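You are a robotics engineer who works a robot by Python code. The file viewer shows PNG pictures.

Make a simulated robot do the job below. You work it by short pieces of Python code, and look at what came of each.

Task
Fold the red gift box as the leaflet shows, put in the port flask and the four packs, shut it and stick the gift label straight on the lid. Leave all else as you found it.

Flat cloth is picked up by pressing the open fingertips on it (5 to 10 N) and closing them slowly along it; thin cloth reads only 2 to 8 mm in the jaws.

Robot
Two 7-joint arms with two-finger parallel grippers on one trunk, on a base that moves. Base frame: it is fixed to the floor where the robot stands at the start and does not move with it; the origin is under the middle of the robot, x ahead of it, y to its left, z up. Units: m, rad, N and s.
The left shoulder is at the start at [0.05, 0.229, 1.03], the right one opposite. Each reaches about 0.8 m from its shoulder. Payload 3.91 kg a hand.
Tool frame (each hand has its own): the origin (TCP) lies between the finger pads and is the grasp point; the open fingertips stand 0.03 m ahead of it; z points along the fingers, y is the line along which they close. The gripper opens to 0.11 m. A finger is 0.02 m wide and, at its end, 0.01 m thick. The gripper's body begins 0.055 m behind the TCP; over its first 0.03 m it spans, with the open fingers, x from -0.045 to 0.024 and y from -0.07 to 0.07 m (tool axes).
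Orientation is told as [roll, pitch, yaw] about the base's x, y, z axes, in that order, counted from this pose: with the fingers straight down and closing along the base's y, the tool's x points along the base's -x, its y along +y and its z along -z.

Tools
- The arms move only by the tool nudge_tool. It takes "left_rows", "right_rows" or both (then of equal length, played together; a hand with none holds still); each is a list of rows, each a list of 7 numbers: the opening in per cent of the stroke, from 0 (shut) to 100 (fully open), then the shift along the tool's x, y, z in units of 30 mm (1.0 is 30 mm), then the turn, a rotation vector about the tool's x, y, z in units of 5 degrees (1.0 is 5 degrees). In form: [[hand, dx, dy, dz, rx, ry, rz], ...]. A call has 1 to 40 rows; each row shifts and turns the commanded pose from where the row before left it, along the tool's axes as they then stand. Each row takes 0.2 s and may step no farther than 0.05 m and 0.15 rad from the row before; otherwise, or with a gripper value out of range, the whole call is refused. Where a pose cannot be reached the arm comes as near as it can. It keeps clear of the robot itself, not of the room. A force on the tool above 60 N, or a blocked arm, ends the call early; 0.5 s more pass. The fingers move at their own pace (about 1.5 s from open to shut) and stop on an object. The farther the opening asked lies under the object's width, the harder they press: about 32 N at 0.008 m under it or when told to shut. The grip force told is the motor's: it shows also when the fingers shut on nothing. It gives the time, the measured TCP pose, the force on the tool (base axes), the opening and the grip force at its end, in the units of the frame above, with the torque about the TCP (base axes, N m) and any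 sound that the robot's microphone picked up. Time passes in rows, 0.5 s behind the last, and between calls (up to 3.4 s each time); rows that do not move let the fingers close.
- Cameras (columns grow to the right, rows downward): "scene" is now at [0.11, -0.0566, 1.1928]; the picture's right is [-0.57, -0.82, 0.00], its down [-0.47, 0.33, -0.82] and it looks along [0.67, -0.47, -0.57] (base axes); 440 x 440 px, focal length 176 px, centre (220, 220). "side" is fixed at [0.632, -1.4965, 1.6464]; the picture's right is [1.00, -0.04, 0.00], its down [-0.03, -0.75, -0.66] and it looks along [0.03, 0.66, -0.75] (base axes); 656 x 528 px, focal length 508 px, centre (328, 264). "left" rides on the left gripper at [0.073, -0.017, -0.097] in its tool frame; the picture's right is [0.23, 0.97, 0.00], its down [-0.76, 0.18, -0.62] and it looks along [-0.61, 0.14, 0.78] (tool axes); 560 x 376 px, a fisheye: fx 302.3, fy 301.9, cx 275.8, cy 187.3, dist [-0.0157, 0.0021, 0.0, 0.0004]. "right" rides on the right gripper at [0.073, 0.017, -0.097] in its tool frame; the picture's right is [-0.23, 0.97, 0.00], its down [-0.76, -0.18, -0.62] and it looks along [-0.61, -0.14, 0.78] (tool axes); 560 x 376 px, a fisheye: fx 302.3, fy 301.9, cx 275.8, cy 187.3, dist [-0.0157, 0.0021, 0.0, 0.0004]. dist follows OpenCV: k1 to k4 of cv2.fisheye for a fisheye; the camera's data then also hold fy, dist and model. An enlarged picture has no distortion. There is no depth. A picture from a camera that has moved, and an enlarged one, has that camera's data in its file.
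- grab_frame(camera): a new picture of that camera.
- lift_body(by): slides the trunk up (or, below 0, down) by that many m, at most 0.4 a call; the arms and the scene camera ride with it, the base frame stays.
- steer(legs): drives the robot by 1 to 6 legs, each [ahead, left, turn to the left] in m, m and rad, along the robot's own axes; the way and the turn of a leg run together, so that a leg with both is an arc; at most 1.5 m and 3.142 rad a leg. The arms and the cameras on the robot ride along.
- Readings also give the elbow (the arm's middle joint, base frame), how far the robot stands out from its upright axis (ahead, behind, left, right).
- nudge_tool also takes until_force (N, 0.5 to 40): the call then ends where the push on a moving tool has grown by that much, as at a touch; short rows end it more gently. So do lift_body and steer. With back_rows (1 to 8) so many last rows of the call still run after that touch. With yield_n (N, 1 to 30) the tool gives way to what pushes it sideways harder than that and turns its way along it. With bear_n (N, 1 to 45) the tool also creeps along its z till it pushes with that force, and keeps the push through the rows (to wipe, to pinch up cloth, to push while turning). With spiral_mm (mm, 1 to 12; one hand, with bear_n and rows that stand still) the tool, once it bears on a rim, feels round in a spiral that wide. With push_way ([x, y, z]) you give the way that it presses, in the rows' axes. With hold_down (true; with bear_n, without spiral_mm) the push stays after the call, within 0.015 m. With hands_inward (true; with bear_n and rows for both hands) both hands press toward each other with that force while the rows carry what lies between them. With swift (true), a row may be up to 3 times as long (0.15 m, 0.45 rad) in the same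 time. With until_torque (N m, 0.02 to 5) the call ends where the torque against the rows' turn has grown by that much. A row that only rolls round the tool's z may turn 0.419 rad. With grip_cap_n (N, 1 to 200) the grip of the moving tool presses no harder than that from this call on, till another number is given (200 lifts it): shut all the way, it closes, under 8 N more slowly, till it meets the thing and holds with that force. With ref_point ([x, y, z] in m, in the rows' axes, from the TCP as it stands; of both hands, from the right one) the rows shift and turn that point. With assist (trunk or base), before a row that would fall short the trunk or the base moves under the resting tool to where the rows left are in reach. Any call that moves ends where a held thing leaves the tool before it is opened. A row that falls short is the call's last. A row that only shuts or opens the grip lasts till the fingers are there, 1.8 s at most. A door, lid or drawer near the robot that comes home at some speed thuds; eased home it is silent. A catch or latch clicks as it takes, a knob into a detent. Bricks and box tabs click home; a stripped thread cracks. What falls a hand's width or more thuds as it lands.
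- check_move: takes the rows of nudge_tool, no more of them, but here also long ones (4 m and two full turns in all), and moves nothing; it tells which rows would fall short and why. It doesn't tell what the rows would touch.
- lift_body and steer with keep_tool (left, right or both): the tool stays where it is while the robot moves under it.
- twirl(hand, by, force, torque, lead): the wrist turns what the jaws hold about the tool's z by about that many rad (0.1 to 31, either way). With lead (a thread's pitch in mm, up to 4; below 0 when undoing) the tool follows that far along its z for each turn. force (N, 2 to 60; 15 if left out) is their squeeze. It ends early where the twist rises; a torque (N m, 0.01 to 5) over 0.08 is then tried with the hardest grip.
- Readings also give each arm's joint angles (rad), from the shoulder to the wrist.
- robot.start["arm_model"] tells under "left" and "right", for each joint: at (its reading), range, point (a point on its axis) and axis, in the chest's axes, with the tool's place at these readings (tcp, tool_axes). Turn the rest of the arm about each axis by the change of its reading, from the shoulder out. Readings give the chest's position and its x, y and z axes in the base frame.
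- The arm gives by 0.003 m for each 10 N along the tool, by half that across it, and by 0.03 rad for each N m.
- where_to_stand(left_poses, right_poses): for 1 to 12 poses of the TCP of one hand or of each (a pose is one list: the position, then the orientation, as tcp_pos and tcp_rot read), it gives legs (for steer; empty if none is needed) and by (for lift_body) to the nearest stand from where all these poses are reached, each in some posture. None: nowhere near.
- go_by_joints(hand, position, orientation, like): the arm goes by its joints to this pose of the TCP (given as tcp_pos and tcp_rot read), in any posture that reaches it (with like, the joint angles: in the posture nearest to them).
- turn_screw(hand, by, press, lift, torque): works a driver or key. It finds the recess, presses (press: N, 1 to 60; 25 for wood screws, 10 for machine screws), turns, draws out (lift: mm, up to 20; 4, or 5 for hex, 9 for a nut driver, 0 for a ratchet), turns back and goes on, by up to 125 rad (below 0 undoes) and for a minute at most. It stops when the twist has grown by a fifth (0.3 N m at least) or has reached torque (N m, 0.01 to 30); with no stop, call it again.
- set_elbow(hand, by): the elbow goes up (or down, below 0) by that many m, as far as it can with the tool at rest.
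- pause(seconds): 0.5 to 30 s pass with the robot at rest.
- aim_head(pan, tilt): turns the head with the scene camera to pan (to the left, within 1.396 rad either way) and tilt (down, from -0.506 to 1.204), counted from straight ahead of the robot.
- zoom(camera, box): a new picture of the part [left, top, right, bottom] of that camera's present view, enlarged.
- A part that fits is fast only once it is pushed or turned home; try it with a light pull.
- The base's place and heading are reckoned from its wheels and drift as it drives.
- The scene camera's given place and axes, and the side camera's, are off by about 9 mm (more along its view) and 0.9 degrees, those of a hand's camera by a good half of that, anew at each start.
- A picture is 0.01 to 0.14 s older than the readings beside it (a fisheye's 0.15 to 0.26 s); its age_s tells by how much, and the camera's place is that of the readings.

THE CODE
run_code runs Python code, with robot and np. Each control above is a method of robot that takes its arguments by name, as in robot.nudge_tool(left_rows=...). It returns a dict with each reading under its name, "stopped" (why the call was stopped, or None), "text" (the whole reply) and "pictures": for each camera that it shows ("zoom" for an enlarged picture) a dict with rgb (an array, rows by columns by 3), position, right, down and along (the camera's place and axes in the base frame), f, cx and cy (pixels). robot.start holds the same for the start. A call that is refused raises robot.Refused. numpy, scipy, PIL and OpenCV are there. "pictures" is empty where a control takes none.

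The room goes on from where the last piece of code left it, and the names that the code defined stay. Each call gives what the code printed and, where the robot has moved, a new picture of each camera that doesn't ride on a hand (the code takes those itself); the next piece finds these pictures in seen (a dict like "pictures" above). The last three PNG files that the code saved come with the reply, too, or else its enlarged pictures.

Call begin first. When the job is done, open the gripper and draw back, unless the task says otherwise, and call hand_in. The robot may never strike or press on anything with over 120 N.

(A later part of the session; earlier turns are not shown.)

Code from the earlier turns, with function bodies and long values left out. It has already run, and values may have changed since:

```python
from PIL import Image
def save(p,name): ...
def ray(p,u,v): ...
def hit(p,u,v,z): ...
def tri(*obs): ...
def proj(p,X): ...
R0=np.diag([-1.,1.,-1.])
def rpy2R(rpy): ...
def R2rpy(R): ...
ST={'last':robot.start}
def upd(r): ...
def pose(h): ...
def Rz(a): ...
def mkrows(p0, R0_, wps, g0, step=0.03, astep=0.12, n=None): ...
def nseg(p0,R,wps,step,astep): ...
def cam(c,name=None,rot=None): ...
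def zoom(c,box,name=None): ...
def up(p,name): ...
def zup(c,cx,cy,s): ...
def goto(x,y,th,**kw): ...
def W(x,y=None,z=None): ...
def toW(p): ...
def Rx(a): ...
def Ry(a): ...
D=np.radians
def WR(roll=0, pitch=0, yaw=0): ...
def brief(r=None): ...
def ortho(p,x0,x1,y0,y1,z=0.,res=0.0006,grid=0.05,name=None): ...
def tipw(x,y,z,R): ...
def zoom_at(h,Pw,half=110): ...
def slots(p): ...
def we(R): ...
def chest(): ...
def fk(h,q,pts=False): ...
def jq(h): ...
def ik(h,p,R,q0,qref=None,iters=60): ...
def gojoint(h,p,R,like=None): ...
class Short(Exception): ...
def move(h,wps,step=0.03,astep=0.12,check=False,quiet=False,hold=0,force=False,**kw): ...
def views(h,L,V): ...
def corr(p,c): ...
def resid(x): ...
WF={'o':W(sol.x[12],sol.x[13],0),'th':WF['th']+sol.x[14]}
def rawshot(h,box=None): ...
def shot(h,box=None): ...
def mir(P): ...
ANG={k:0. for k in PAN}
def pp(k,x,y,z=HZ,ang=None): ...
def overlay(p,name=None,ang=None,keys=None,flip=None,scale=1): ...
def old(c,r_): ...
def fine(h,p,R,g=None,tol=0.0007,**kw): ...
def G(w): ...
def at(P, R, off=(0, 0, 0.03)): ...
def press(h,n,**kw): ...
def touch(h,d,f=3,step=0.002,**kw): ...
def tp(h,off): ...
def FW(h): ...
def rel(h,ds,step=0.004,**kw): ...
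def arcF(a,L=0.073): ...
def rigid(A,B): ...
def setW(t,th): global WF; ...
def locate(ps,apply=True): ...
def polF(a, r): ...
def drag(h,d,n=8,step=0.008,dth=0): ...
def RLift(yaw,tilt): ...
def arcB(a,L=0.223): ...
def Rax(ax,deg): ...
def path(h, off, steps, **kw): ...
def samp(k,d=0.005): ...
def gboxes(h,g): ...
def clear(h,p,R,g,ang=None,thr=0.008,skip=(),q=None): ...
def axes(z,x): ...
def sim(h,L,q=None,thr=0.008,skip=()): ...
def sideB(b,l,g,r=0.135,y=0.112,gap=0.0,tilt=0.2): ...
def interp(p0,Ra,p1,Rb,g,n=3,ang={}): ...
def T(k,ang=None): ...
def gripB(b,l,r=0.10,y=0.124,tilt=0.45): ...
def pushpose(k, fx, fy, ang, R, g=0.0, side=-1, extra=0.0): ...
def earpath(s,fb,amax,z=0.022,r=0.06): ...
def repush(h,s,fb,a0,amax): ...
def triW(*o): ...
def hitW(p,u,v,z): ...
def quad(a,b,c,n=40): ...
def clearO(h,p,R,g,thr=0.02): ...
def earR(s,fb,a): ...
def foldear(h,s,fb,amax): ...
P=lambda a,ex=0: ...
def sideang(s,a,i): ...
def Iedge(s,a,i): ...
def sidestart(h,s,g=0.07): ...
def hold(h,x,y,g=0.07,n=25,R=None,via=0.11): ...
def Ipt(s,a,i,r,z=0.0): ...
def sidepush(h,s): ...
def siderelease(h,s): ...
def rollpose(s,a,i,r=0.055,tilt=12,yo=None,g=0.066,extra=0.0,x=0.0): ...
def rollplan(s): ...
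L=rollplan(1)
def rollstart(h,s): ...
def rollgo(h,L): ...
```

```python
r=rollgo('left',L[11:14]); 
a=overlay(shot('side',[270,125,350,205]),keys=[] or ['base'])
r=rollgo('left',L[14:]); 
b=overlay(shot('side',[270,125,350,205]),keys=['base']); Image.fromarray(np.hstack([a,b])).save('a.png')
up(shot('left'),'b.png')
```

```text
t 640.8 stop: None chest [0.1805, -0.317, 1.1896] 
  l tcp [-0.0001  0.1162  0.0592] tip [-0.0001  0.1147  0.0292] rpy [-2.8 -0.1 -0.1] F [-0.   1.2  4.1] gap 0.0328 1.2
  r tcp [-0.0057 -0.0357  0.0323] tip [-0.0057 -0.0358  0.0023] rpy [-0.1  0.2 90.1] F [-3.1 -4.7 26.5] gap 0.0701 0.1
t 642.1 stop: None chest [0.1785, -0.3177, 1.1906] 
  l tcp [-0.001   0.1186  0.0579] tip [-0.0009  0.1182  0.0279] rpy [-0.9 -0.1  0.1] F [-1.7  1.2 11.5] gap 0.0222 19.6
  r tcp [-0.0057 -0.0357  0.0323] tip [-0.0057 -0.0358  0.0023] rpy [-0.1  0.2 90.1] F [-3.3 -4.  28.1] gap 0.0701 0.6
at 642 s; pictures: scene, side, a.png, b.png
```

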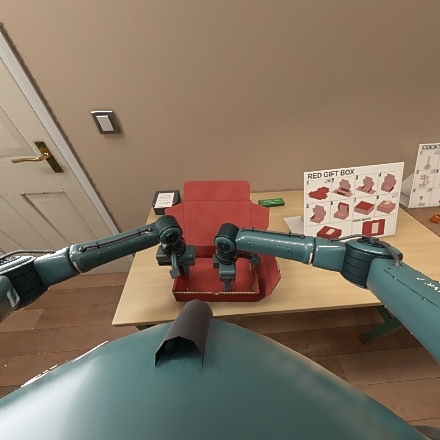

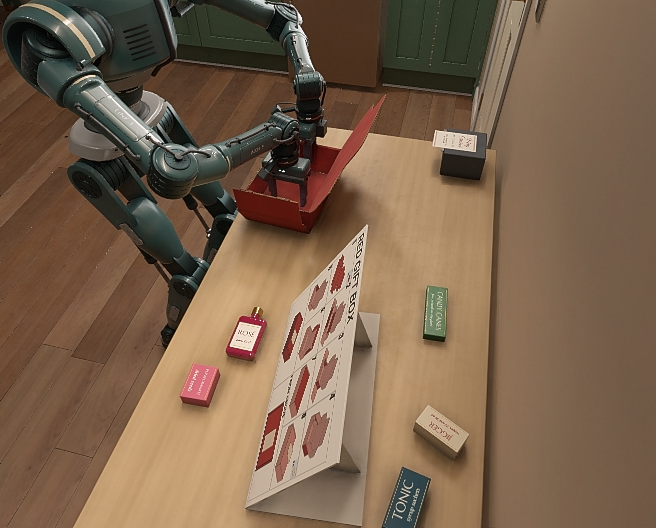

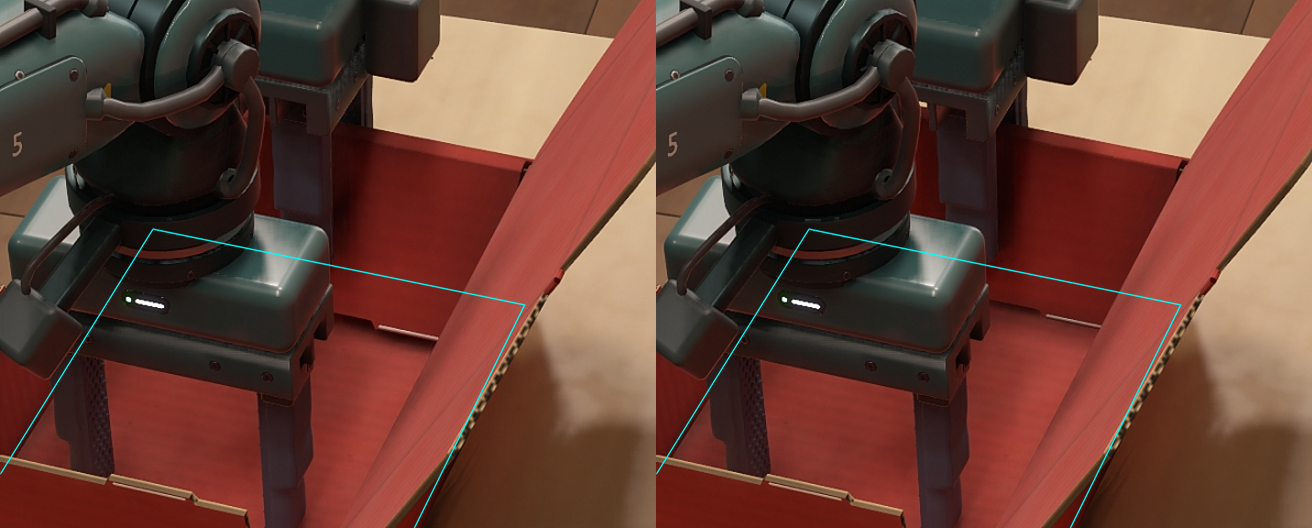

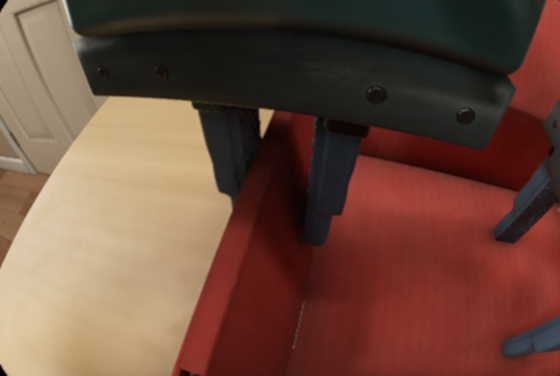

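```python
r=rel('left',[(0,0.001,0.005)],hold=2); brief()
p,R=pose('left')
r=move('left',[(p+Rz(WF['th'])@[0,0.002,0],R,G(0.010))],hold=4)
print(r['text'][-400:])
save(shot('side',[270,125,350,205]),'a.png'); up(shot('left'),'b.png')
```

```text
t 643.0 stop: None chest [0.1797, -0.3176, 1.1903] 
  l tcp [-0.001   0.1187  0.0579] tip [-0.001   0.1183  0.0279] rpy [-0.9 -0.1  0.1] F [ 2.1 -2.7  0.9] gap 0.022 19.0
  r tcp [-0.0056 -0.0357  0.0323] tip [-0.0056 -0.0358  0.0023] rpy [-0.1  0.2 90.1] F [-4.4 -3.4 28.7] gap 0.0701 0.1
t 644.1 stop: None chest [0.1793, -0.3173, 1.1905] 
  l tcp [0.0001 0.1227 0.0582] tip [0.0001 0.1221 0.0282] rpy [-1.1 -0.1 -0. ] F [-0.8  0.   4.8] gap 0.0163 23.5
  r tcp [-0.0056 -0.0356  0.0323] tip [-0.0056 -0.0357  0.0023] rpy [-0.1  0.2 90.1] F [-3.9 -3.7 29.9] gap 0.0701 0.9
42]
right_elbow: [0.3679, -0.7065, 1.0328]
left joints allow a turn about the tool's z of: [4.189, -2.618]
trunk travel left (down, up): [-0.41, 0.093]
robot x, y, heading: [0.1789, -0.3187, -0.359]
stands out: [0.481, 0.295, 0.451, 0.358]
chest position: [0.1793, -0.3173, 1.1905]
chest axes: [[0.9362, -0.3515, 0.0027], [0.3515, 0.9362, 0.0002], [-0.0026, 0.0008, 1.0]]
head pan, tilt: [0.0, 0.752]
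at 644 s; pictures: scene, side, a.png, b.png
```

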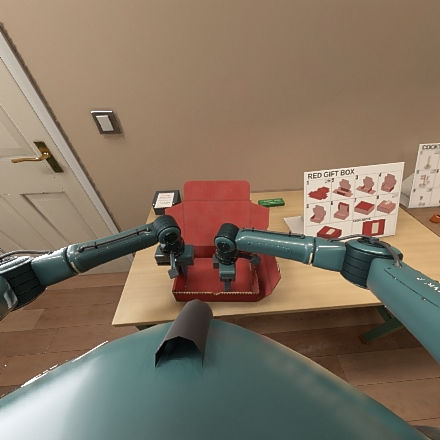

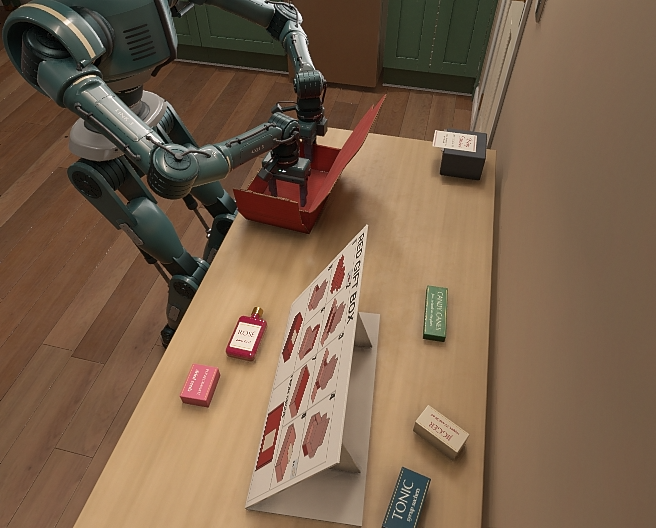

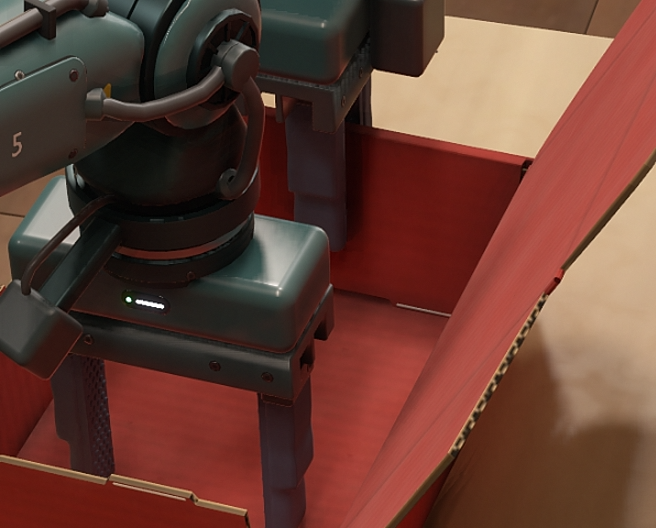

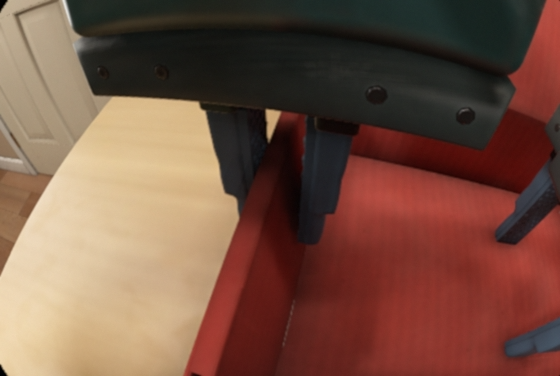

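```python
p,R=pose('left')
r=move('left',[(p+Rz(WF['th'])@[0,0.002,0.001],R,0)],hold=5)
print([k for k in r.keys()][-8:])
save(shot('side',[270,125,350,205]),'a.png'); up(shot('left',[220,0,380,160]),'b.png')
```

```text
t 645.4 stop: None chest [0.1794, -0.3177, 1.1904] 
  l tcp [0.0008 0.1226 0.0599] tip [0.0008 0.1219 0.0299] rpy [-1.4 -0.1  0.1] F [-0.2 -5.7  2.2] gap 0.0157 20.4
  r tcp [-0.0056 -0.0356  0.0323] tip [-0.0056 -0.0357  0.0023] rpy [-0.1  0.2 90.1] F [-4.3 -3.7 29.8] gap 0.0701 0.6
["left joints allow a turn about the tool's z of", 'trunk travel left (down, up)', 'robot x, y, heading', 'stands out', 'chest position', 'chest axes', 'head pan, tilt', 'pictures']
at 645 s; pictures: scene, side, a.png, b.png
```

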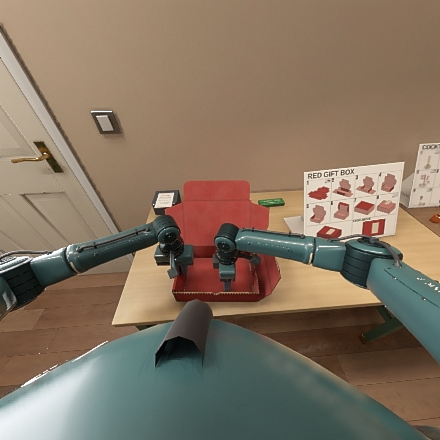

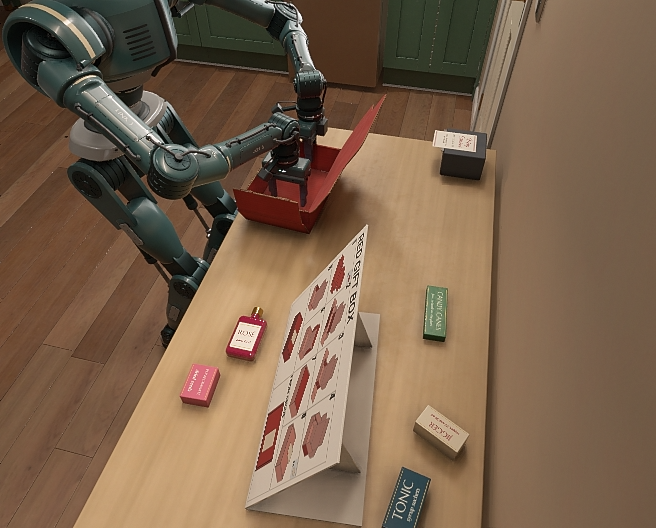

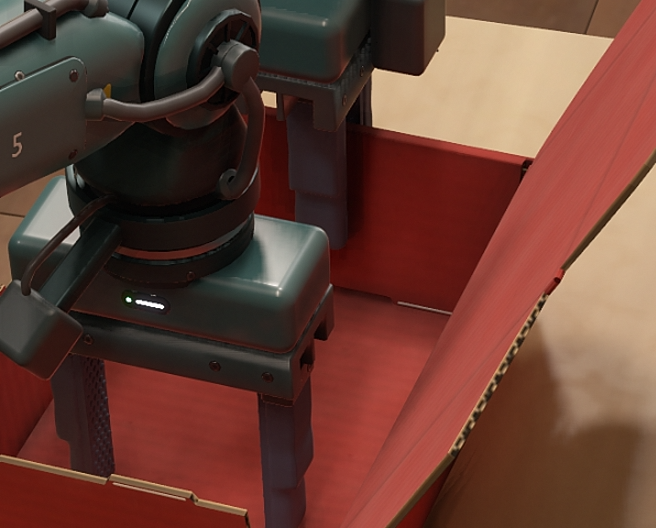

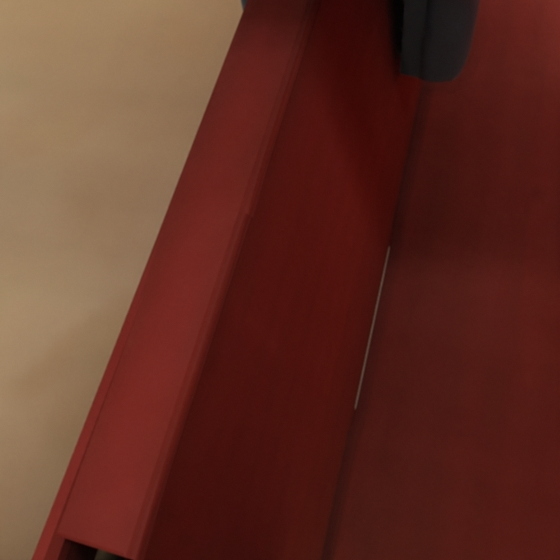

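```python
r=move('left',[(None,None,G(0.024))],hold=2)
R=WR(); r=move('left',[(at((0,0.1205,0.011),R),R)],step=0.004,hold=1)
r=move('left',[(at((0,0.1235,0.011),R),R,0)],hold=6)
save(shot('side',[270,125,350,205]),'a.png'); up(shot('left',[220,0,380,160]),'b.png')
```

```text
t 646.8 stop: None chest [0.1797, -0.3174, 1.1904] 
  l tcp [0.0002 0.1228 0.0602] tip [0.0002 0.1221 0.0302] rpy [-1.4  0.   0.1] F [ 0.7 -0.6 -0.4] gap 0.0246 0.0
  r tcp [-0.0056 -0.0355  0.0323] tip [-0.0055 -0.0355  0.0023] rpy [-0.1  0.1 90.1] F [-4.6 -4.3 28.6] gap 0.0701 0.1
t 648.2 stop: None chest [0.1797, -0.3174, 1.1904] 
  l tcp [-0.0005  0.1227  0.0382] tip [-0.0007  0.1233  0.0082] rpy [1.3 0.3 0.1] F [ 0.3 -0.8  0.3] gap 0.0246 0.1
  r tcp [-0.0056 -0.0355  0.0323] tip [-0.0055 -0.0355  0.0023] rpy [-0.1  0.1 90.1] F [-3.  -3.5 28.6] gap 0.0701 0.1
t 649.7 stop: None chest [0.1799, -0.3172, 1.1904] 
  l tcp [0.0001 0.1254 0.0409] tip [0.0003 0.1255 0.0109] rpy [ 0.3 -0.3  0.1] F [ 0.7  3.7 -0.9] gap 0.0087 32.5
  r tcp [-0.0056 -0.0355  0.0323] tip [-0.0055 -0.0355  0.0023] rpy [-0.1  0.1 90.1] F [-5.1 -4.1 29.5] gap 0.0701 0.1
at 650 s; pictures: scene, side, a.png, b.png
```

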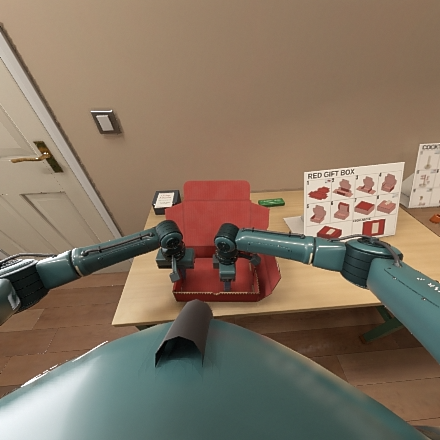

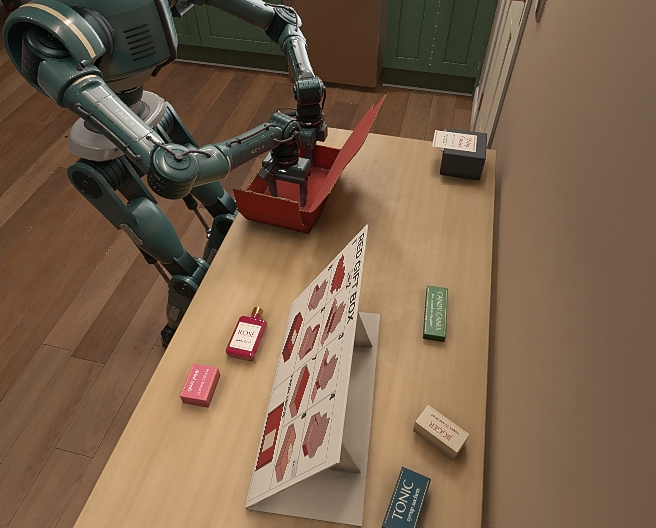

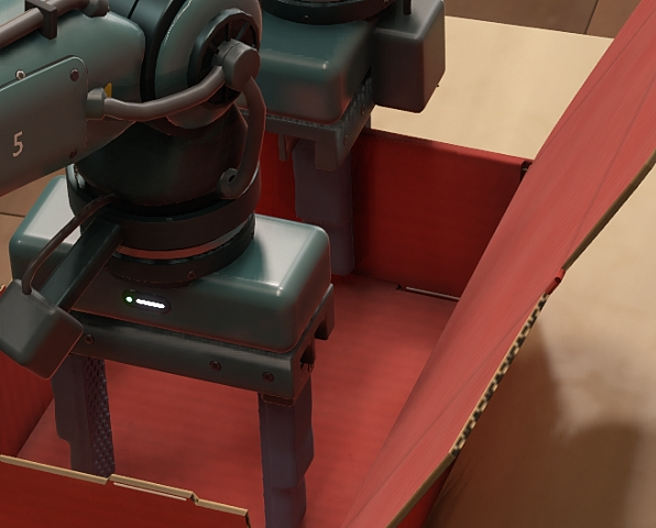

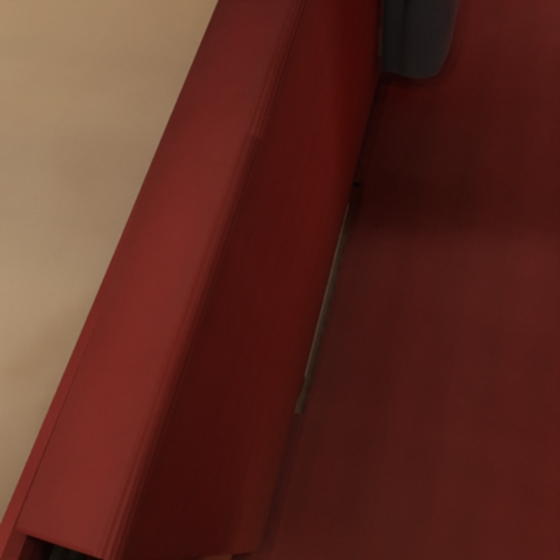

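```python
print([l for l in r['text'].split('\n') if not l.startswith(('left_','right_'))])
r=move('left',[(None,None,G(0.04))],hold=3)
r=rel('left',[(0,0,0.09)],step=0.012); r=move('left',[(W(-0.01,0.09,0.16),WR(-15,0,0),100)],hold=2,quiet=True)
ANG.update(sideang(1,90,180))
save(shot('side',[270,125,350,205]),'a.png'); overlay(shot('left'),'b.png',scale=2,keys=['SL','IL','base']);
```

```text
['time_s: 649.7', "left joints allow a turn about the tool's z of: [4.189, -2.618]", 'trunk travel left (down, up): [-0.41, 0.093]', 'robot x, y, heading: [0.1789, -0.3188, -0.359]', 'stands out: [0.481, 0.295, 0.447, 0.358]', 'chest position: [0.1799, -0.3172, 1.1904]', 'chest axes: [[0.9362, -0.3515, 0.0022], [0.3515, 0.9362, -0.0001], [-0.002, 0.0009, 1.0]]', 'head pan, tilt: [0.0, 0.752]']
t 651.1 stop: None chest [0.1797, -0.3174, 1.1904] 
  l tcp [0.0002 0.1215 0.0428] tip [0.0003 0.1216 0.0128] rpy [ 0.2 -0.2  0.1] F [-0.3 -0.2  0.5] gap 0.0396 0.0
  r tcp [-0.0044 -0.0331  0.0331] tip [-0.0044 -0.0332  0.0031] rpy [-0.1  0.1 90.1] F [-4.  -3.5 28.7] gap 0.0701 0.5
at 654 s; pictures: scene, side, a.png, b.png
```

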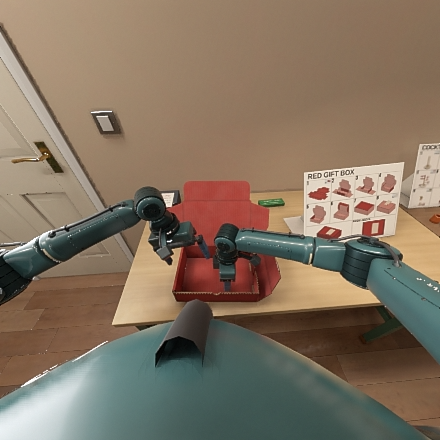

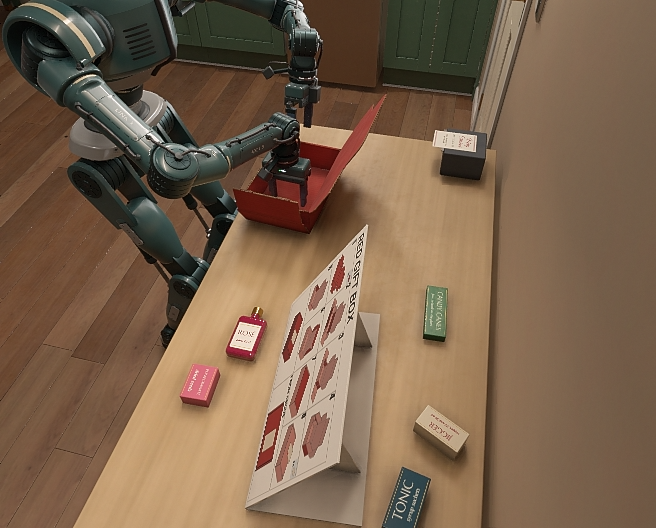

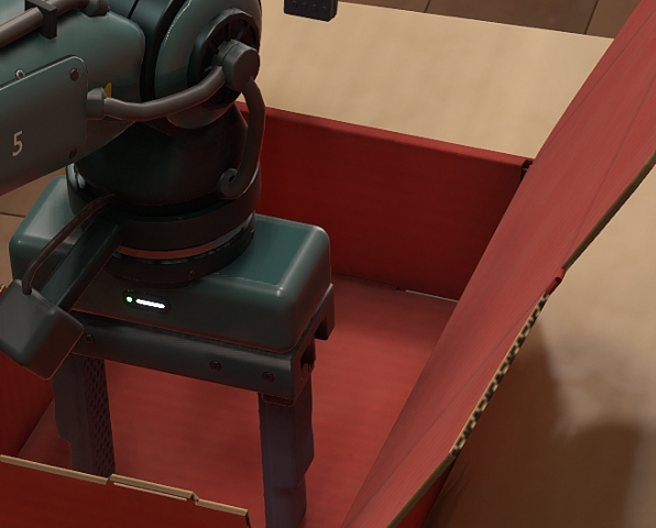

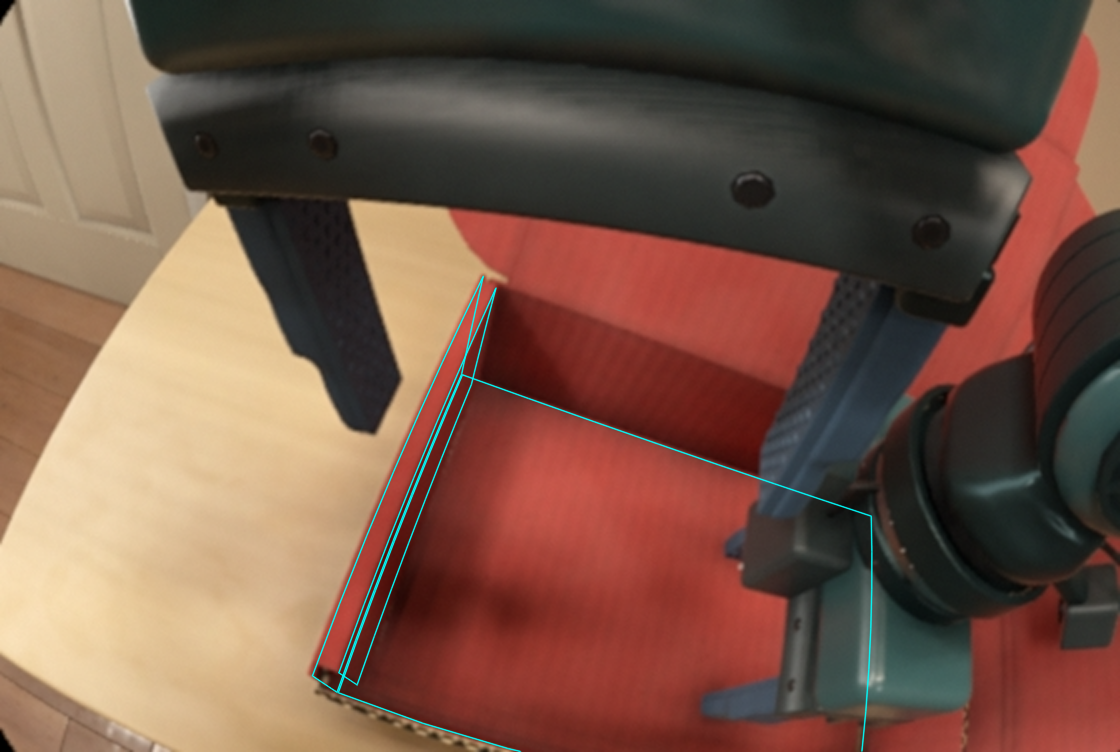

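```python
move('left',[(W(-0.03,0.24,0.2),WR(0,0,-45))],quiet=True)
rel('right',[(0,0,0.02)],step=0.01)
move('right',[(W(-0.005,0.03,0.10),WR(0,0,90),100)],quiet=True,hold=3)
z1=zoom_at('right',[0.044,0.119,0.003],28); z2=zoom_at('right',[-0.044,0.119,0.003],28)
Image.fromarray(np.hstack([overlay(z1,keys=['base']),overlay(z2,keys=['base'])])).save('a.png')
overlay(shot('right'),'b.png',scale=2,keys=['SL','IL','base']);
```

```text
at 659 s; pictures: scene, side, a.png, b.png
```

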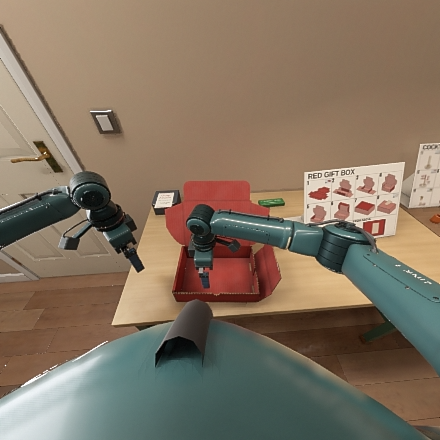

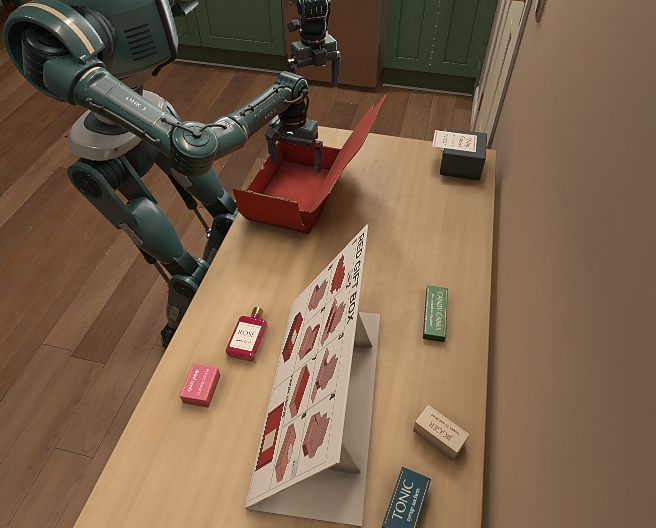

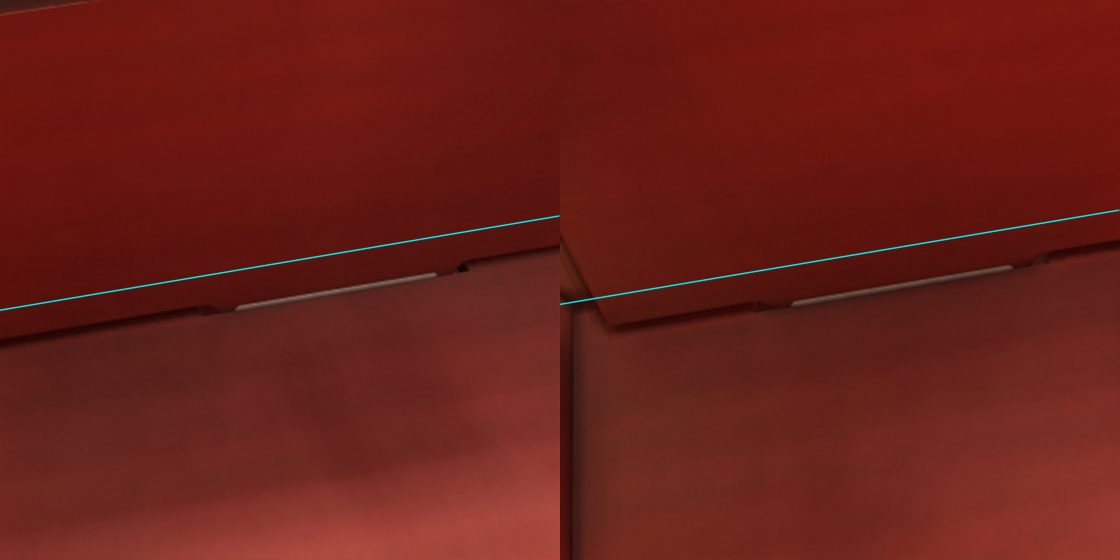

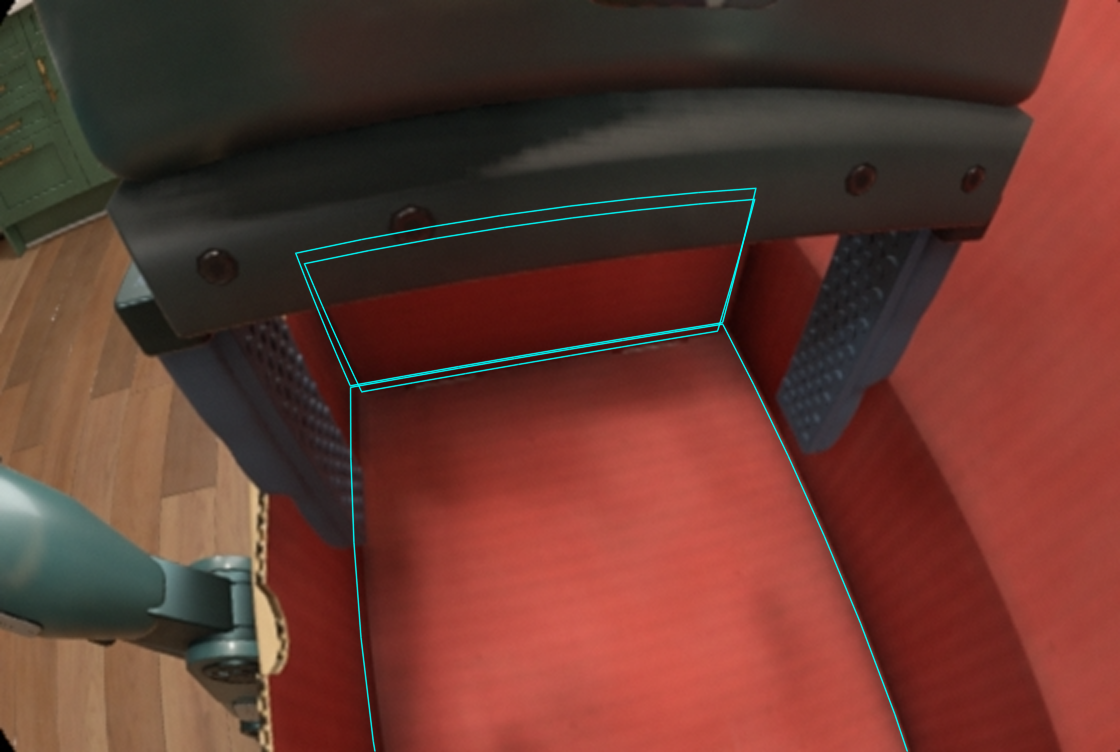

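```python
rel('right',[(0,0,0.12)],step=0.02)
move('right',[(W(-0.02,-0.24,0.24),WR(10,0,0),G(0.066))],quiet=True)
move('left',[(W(-0.005,0.04,0.2),WR(0,0,-90),100)],quiet=True,hold=2)
locate([zoom_at('left',[0,-0.1,0],100),shot('scene',[160,220,280,320])],apply=False)
overlay(shot('left'),'a.png',scale=2,keys=['base','SR','PR','IR','F','B'])
hold('left',-0.005,0.038,n=28,via=0.13)
L=rollplan(-1)
rollstart('right',-1)
rollgo('right',L[:11])
ANG.update(sideang(-1,90,123)); ANG['eFR']=ANG['eBR']=90
overlay(shot('right'),'b.png',scale=2,keys=['base','SR','PR','IR','F']);
```

```text
shift [-0.0008  0.0005] deg 0.06 err 0.0026 n 3
hold clear []
hold [-3.1  6.  28.1]
t 685.9 stop: None chest [0.1789, -0.318, 1.1907] 
  l tcp [-0.0039  0.0374  0.0331] tip [-0.0038  0.0373  0.0031] rpy [  0.2  -0.1 -90.2] F [-3.4  5.5 26.3] gap 0.0703 0.3
  r tcp [ 0.0011 -0.1097  0.0786] tip [ 0.0012 -0.1051  0.049 ] rpy [ 8.8 -0.1 -0.2] F [0.5 0.3 2.1] gap 0.0544 0.5
at 686 s; pictures: scene, side, a.png, b.png
```

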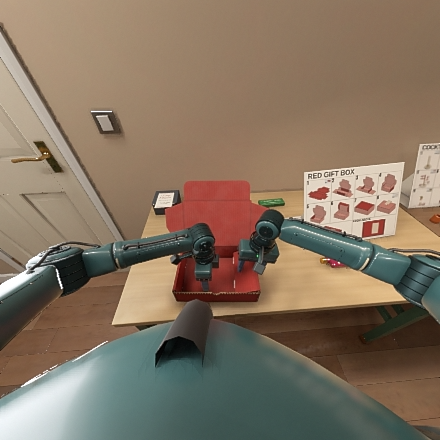

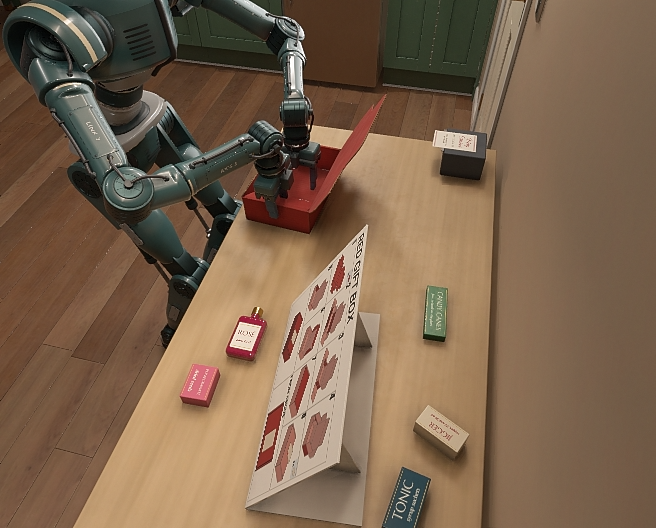

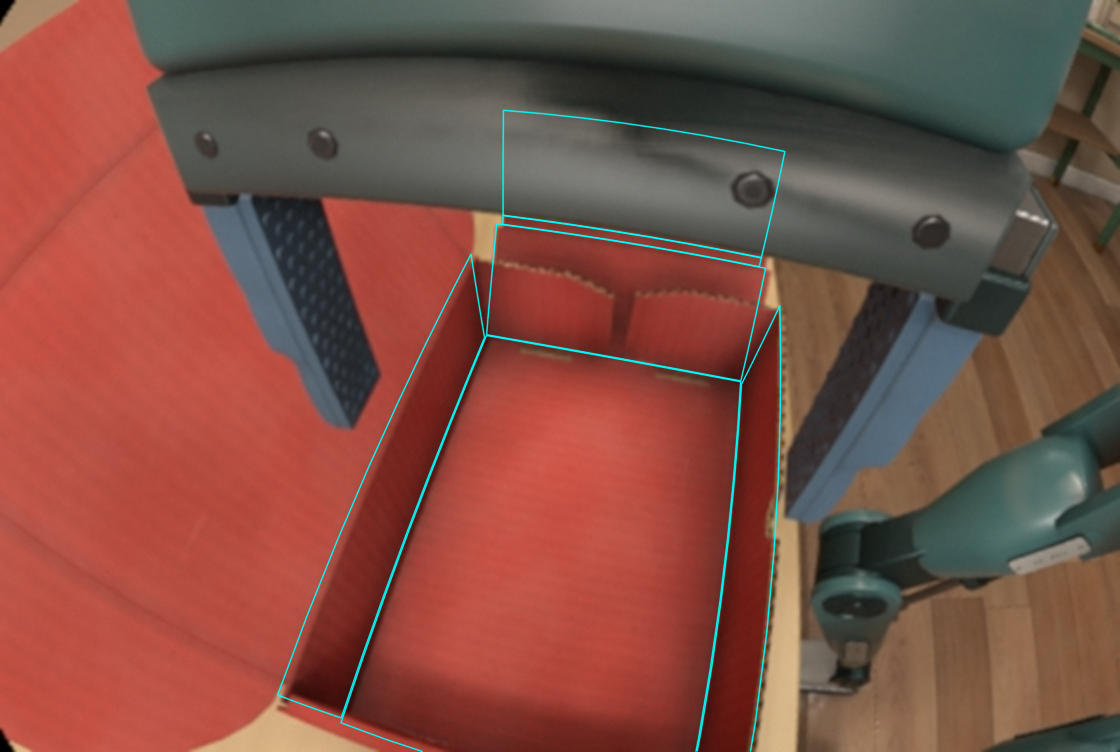

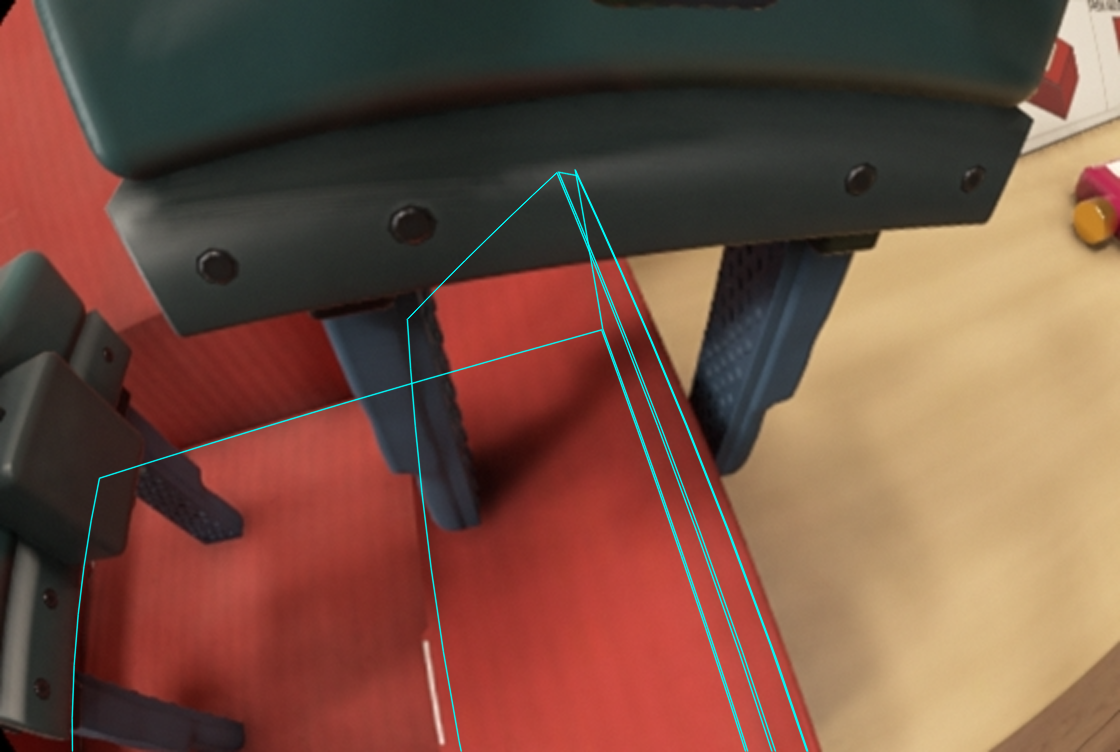

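```python
r=rollgo('right',L[11:15])
r=rel('right',[(0,-0.001,0.002)])
p,R=pose('right'); r=move('right',[(p+Rz(WF['th'])@[0,-0.003,0],R,G(0.012))],hold=4)
up(shot('right',[180,0,340,160]),'a.png')
```

```text
t 687.8 stop: None chest [0.1786, -0.3177, 1.1908] 
  l tcp [-0.0039  0.0374  0.0331] tip [-0.0038  0.0373  0.0031] rpy [  0.2  -0.1 -90.2] F [-1.9  4.3 25.8] gap 0.0703 0.1
  r tcp [-0.0003 -0.1186  0.0582] tip [-0.0002 -0.118   0.0282] rpy [ 1.1 -0.2  0.1] F [-0.7 -0.7  7.8] gap 0.025 5.2
t 689.3 stop: None chest [0.179, -0.3177, 1.1907] 
  l tcp [-0.0038  0.0373  0.0331] tip [-0.0037  0.0372  0.0031] rpy [  0.2  -0.1 -90.2] F [-3.3  4.5 26.8] gap 0.0703 0.5
  r tcp [ 0.0005 -0.1203  0.0579] tip [ 0.0005 -0.1192  0.0279] rpy [ 2.1 -0.1 -0. ] F [2.  4.2 4. ] gap 0.0207 26.0
at 689 s; pictures: scene, side, a.png
```

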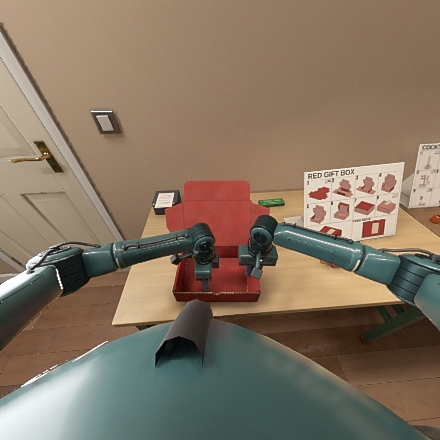

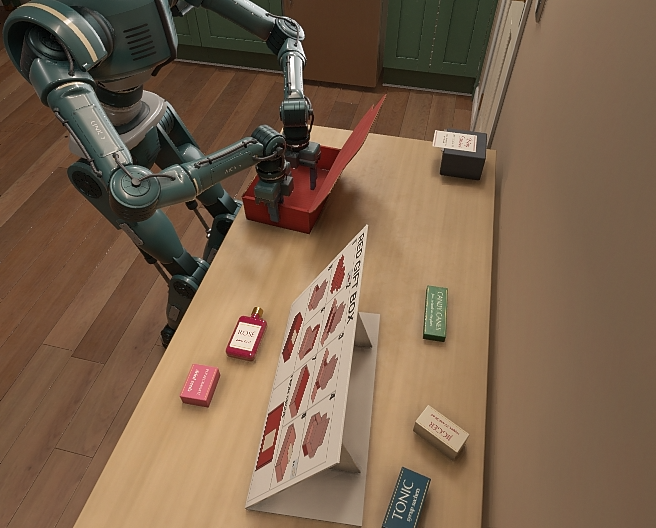

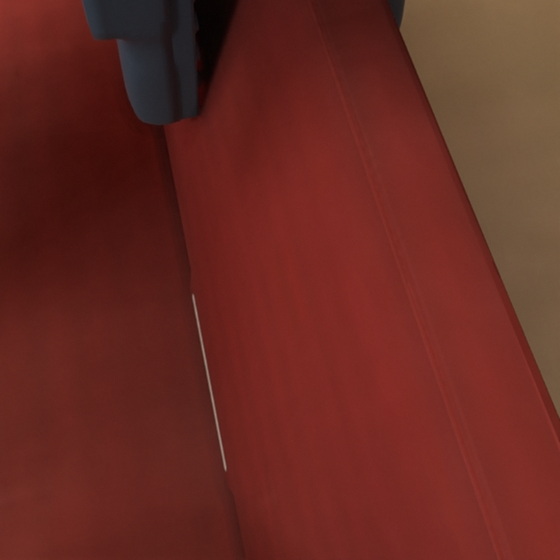

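```python
r=move('right',[(pose('right')[0]+Rz(WF['th'])@[0,0.003,0],None,G(0.033))],hold=2)
R=WR(); r=move('right',[(at((0,-0.1145,0.012),R),R)],step=0.004,hold=1)
r=move('right',[(at((0,-0.119,0.012),R),R,G(0.02)),(at((0,-0.1225,0.012),R),R,0)],step=0.003,hold=6)
up(shot('right',[180,0,340,160]),'a.png')
```

```text
t 690.2 stop: None chest [0.179, -0.3179, 1.1907] 
  l tcp [-0.0038  0.0373  0.0331] tip [-0.0037  0.0372  0.0031] rpy [  0.2  -0.1 -90.2] F [-3.3  5.1 26.5] gap 0.0701 0.0
  r tcp [-0.0008 -0.119   0.0558] tip [-0.001  -0.1184  0.0258] rpy [1.2 0.4 0.1] F [-1.6  1.7  0.5] gap 0.0325 0.8
t 691.7 stop: None chest [0.179, -0.318, 1.1907] 
  l tcp [-0.0038  0.0373  0.0331] tip [-0.0037  0.0372  0.0031] rpy [  0.2  -0.1 -90.2] F [-2.2  4.1 27.5] gap 0.0701 0.5
  r tcp [-0.0002 -0.1143  0.0414] tip [-0.0003 -0.1143  0.0114] rpy [0.  0.1 0.2] F [0.2 0.8 1. ] gap 0.0325 0.3
t 693.8 stop: None chest [0.1803, -0.3164, 1.1923] 
  l tcp [-0.0038  0.0372  0.0331] tip [-0.0037  0.0371  0.0031] rpy [  0.2  -0.1 -90.2] F [-2.8  5.6 29.3] gap 0.0701 0.7
  r tcp [ 0.0002 -0.1265  0.0445] tip [ 0.0003 -0.1267  0.0145] rpy [-0.3 -0.2 -0.2] F [ 0.1 -2.8  4.4] gap 0.0088 30.1
at 694 s; pictures: scene, side, a.png
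```

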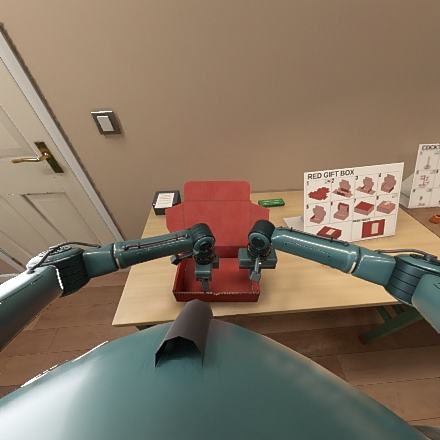

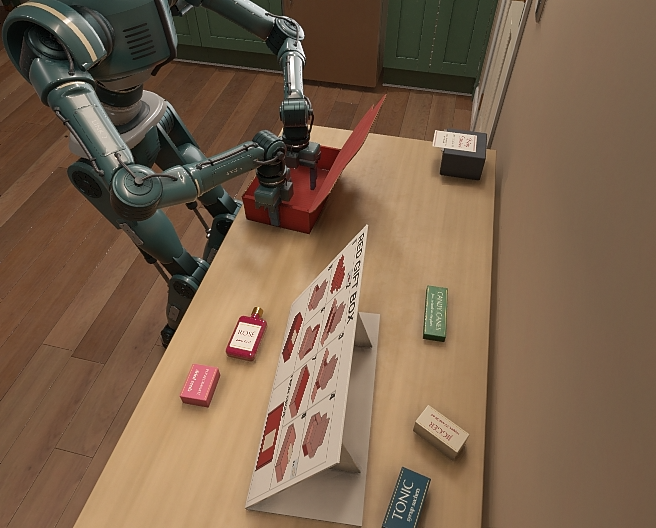

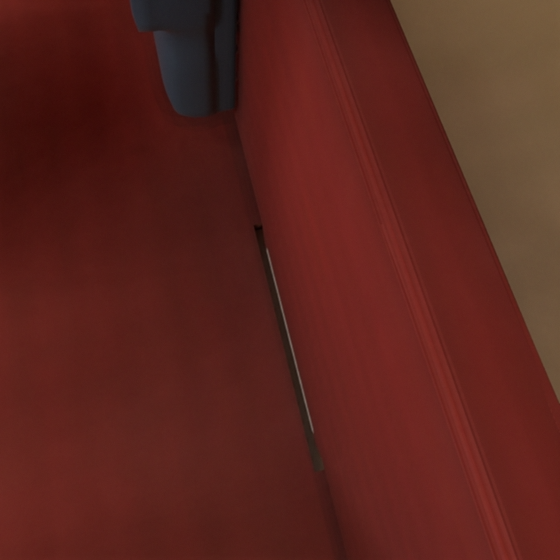

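```python
r=rel('right',[(0,0,-0.003)],hold=2); brief()
r=rel('right',[(0,0,0.004)])
r=move('right',[(None,None,G(0.04))],hold=3)
r=rel('right',[(0,0,0.09)],step=0.012)
move('right',[(W(-0.03,-0.24,0.22),WR(0,0,0))],quiet=True)
ANG.update(sideang(-1,90,180))
rel('left',[(0,0,0.02)],step=0.01)
move('left',[(W(-0.005,-0.03,0.10),WR(0,0,-90),100)],quiet=True,hold=3)
z1=zoom_at('left',[0.044,-0.119,0.003],28); z2=zoom_at('left',[-0.044,-0.119,0.003],28)
Image.fromarray(np.hstack([overlay(z1,keys=['base']),overlay(z2,keys=['base'])])).save('a.png')
save(shot('side',[225,120,365,260]),'b.png')
```

```text
t 694.5 stop: None chest [0.1798, -0.3163, 1.1925] 
  l tcp [-0.0038  0.0372  0.0331] tip [-0.0037  0.0371  0.0031] rpy [  0.2  -0.1 -90.2] F [-1.6  6.3 28.6] gap 0.0701 0.5
  r tcp [ 0.0002 -0.1264  0.0445] tip [ 0.0003 -0.1266  0.0145] rpy [-0.3 -0.2 -0.2] F [-1.8 -4.9 11.6] gap 0.0088 30.8
t 696.3 stop: None chest [0.1806, -0.3165, 1.1923] 
  l tcp [-0.0038  0.0372  0.0331] tip [-0.0037  0.0371  0.0031] rpy [  0.2  -0.1 -90.2] F [-4.   5.1 28.6] gap 0.0701 0.5
  r tcp [-0.0013 -0.1236  0.0429] tip [-0.0011 -0.1237  0.0129] rpy [-0.2 -0.4 -0.1] F [0.2 0.7 0.2] gap 0.0398 0.0
  >> heard: click, click
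at 703 s; pictures: scene, side, a.png, b.png
```

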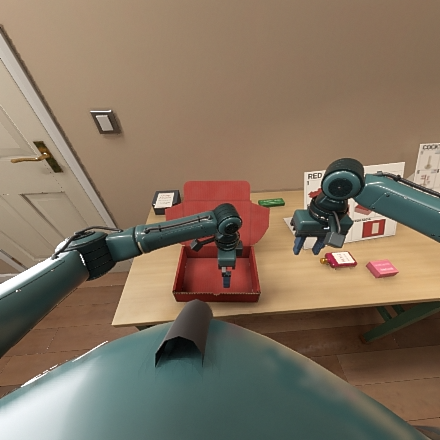

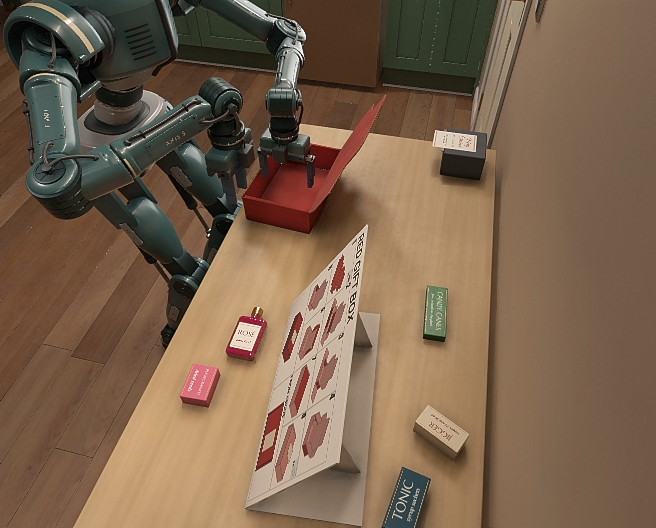

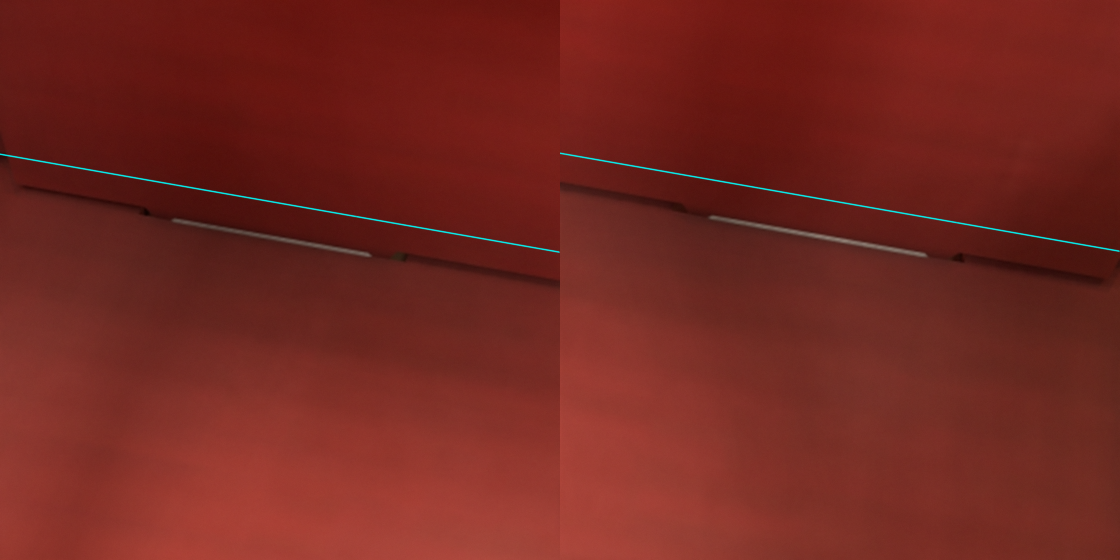

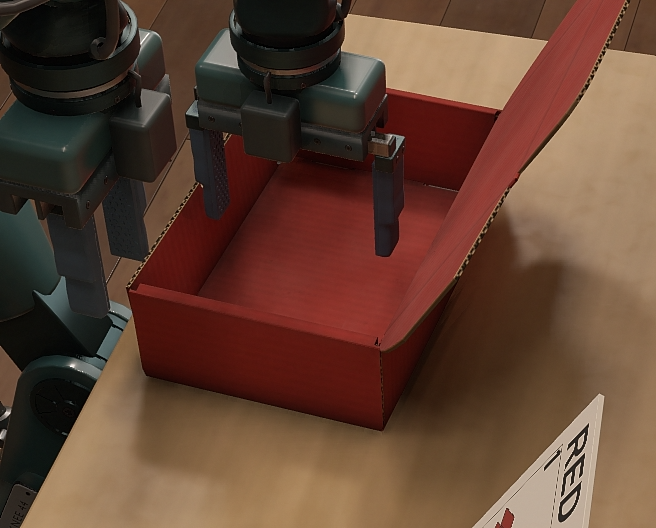

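```python
def upd(r):
    if 'left_tcp_pos' in r: ST['last']=r
    for l in r['text'].split('\n'):
        if l.startswith('heard'): print('   ***',r.get('time_s'),l)
    return r
R=WR()
move('left',[(W(-0.005,0.03,0.15),WR(0,0,-60)),(at((0,0.1235,0.11),R),R,G(0.03))],quiet=True,hold=2)
move('left',[(at((0,0.1235,0.03),R),R)],step=0.012,quiet=True); fine('left',at((0,0.124,0.013),R),R)
r=move('left',[(None,None,0)],hold=4)
r=rel('left',[(0,0,-0.004)],hold=3); brief()
r=rel('left',[(0,0,0.003)])
r=move('left',[(None,None,G(0.04))],hold=4)
r=rel('left',[(0,0,0.10)],step=0.012)
save(shot('side',[270,125,350,205]),'a.png')
```

```text
t 711.3 stop: None chest [0.1822, -0.3176, 1.1916] 
  l tcp [-0.0003  0.1234  0.0433] tip [-0.0001  0.1233  0.0133] rpy [-0.2 -0.4 -0.1] F [-0.4 -0.1 -0.5] gap 0.0091 32.1
  r tcp [-0.0278 -0.2401  0.2192] tip [-0.0279 -0.2401  0.1892] rpy [-0.1  0.2 -0.2] F [-0.3 -0.2  0.3] gap 0.0398 0.0
t 712.2 stop: None chest [0.1822, -0.3165, 1.191] 
  l tcp [-0.0003  0.1232  0.0433] tip [-0.0001  0.1232  0.0133] rpy [ 0.1 -0.3  0.2] F [-1.8  3.7  8.5] gap 0.0091 31.7
  r tcp [-0.0281 -0.2401  0.2204] tip [-0.0282 -0.2401  0.1904] rpy [-0.1  0.2 -0.2] F [-0.1  0.1 -0.5] gap 0.0398 0.0
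t 714.3 stop: None chest [0.1829, -0.3176, 1.1917] 
  l tcp [-0.0011  0.1234  0.0404] tip [-0.0009  0.1234  0.0104] rpy [ 0.1 -0.4  0.1] F [-0.4  0.2  0.5] gap 0.04 0.1
  r tcp [-0.0276 -0.2401  0.2203] tip [-0.0276 -0.2401  0.1903] rpy [-0.1  0.2 -0.2] F [ 0.7 -0.3 -0.3] gap 0.0398 0.1
at 717 s; pictures: scene, side, a.png
```

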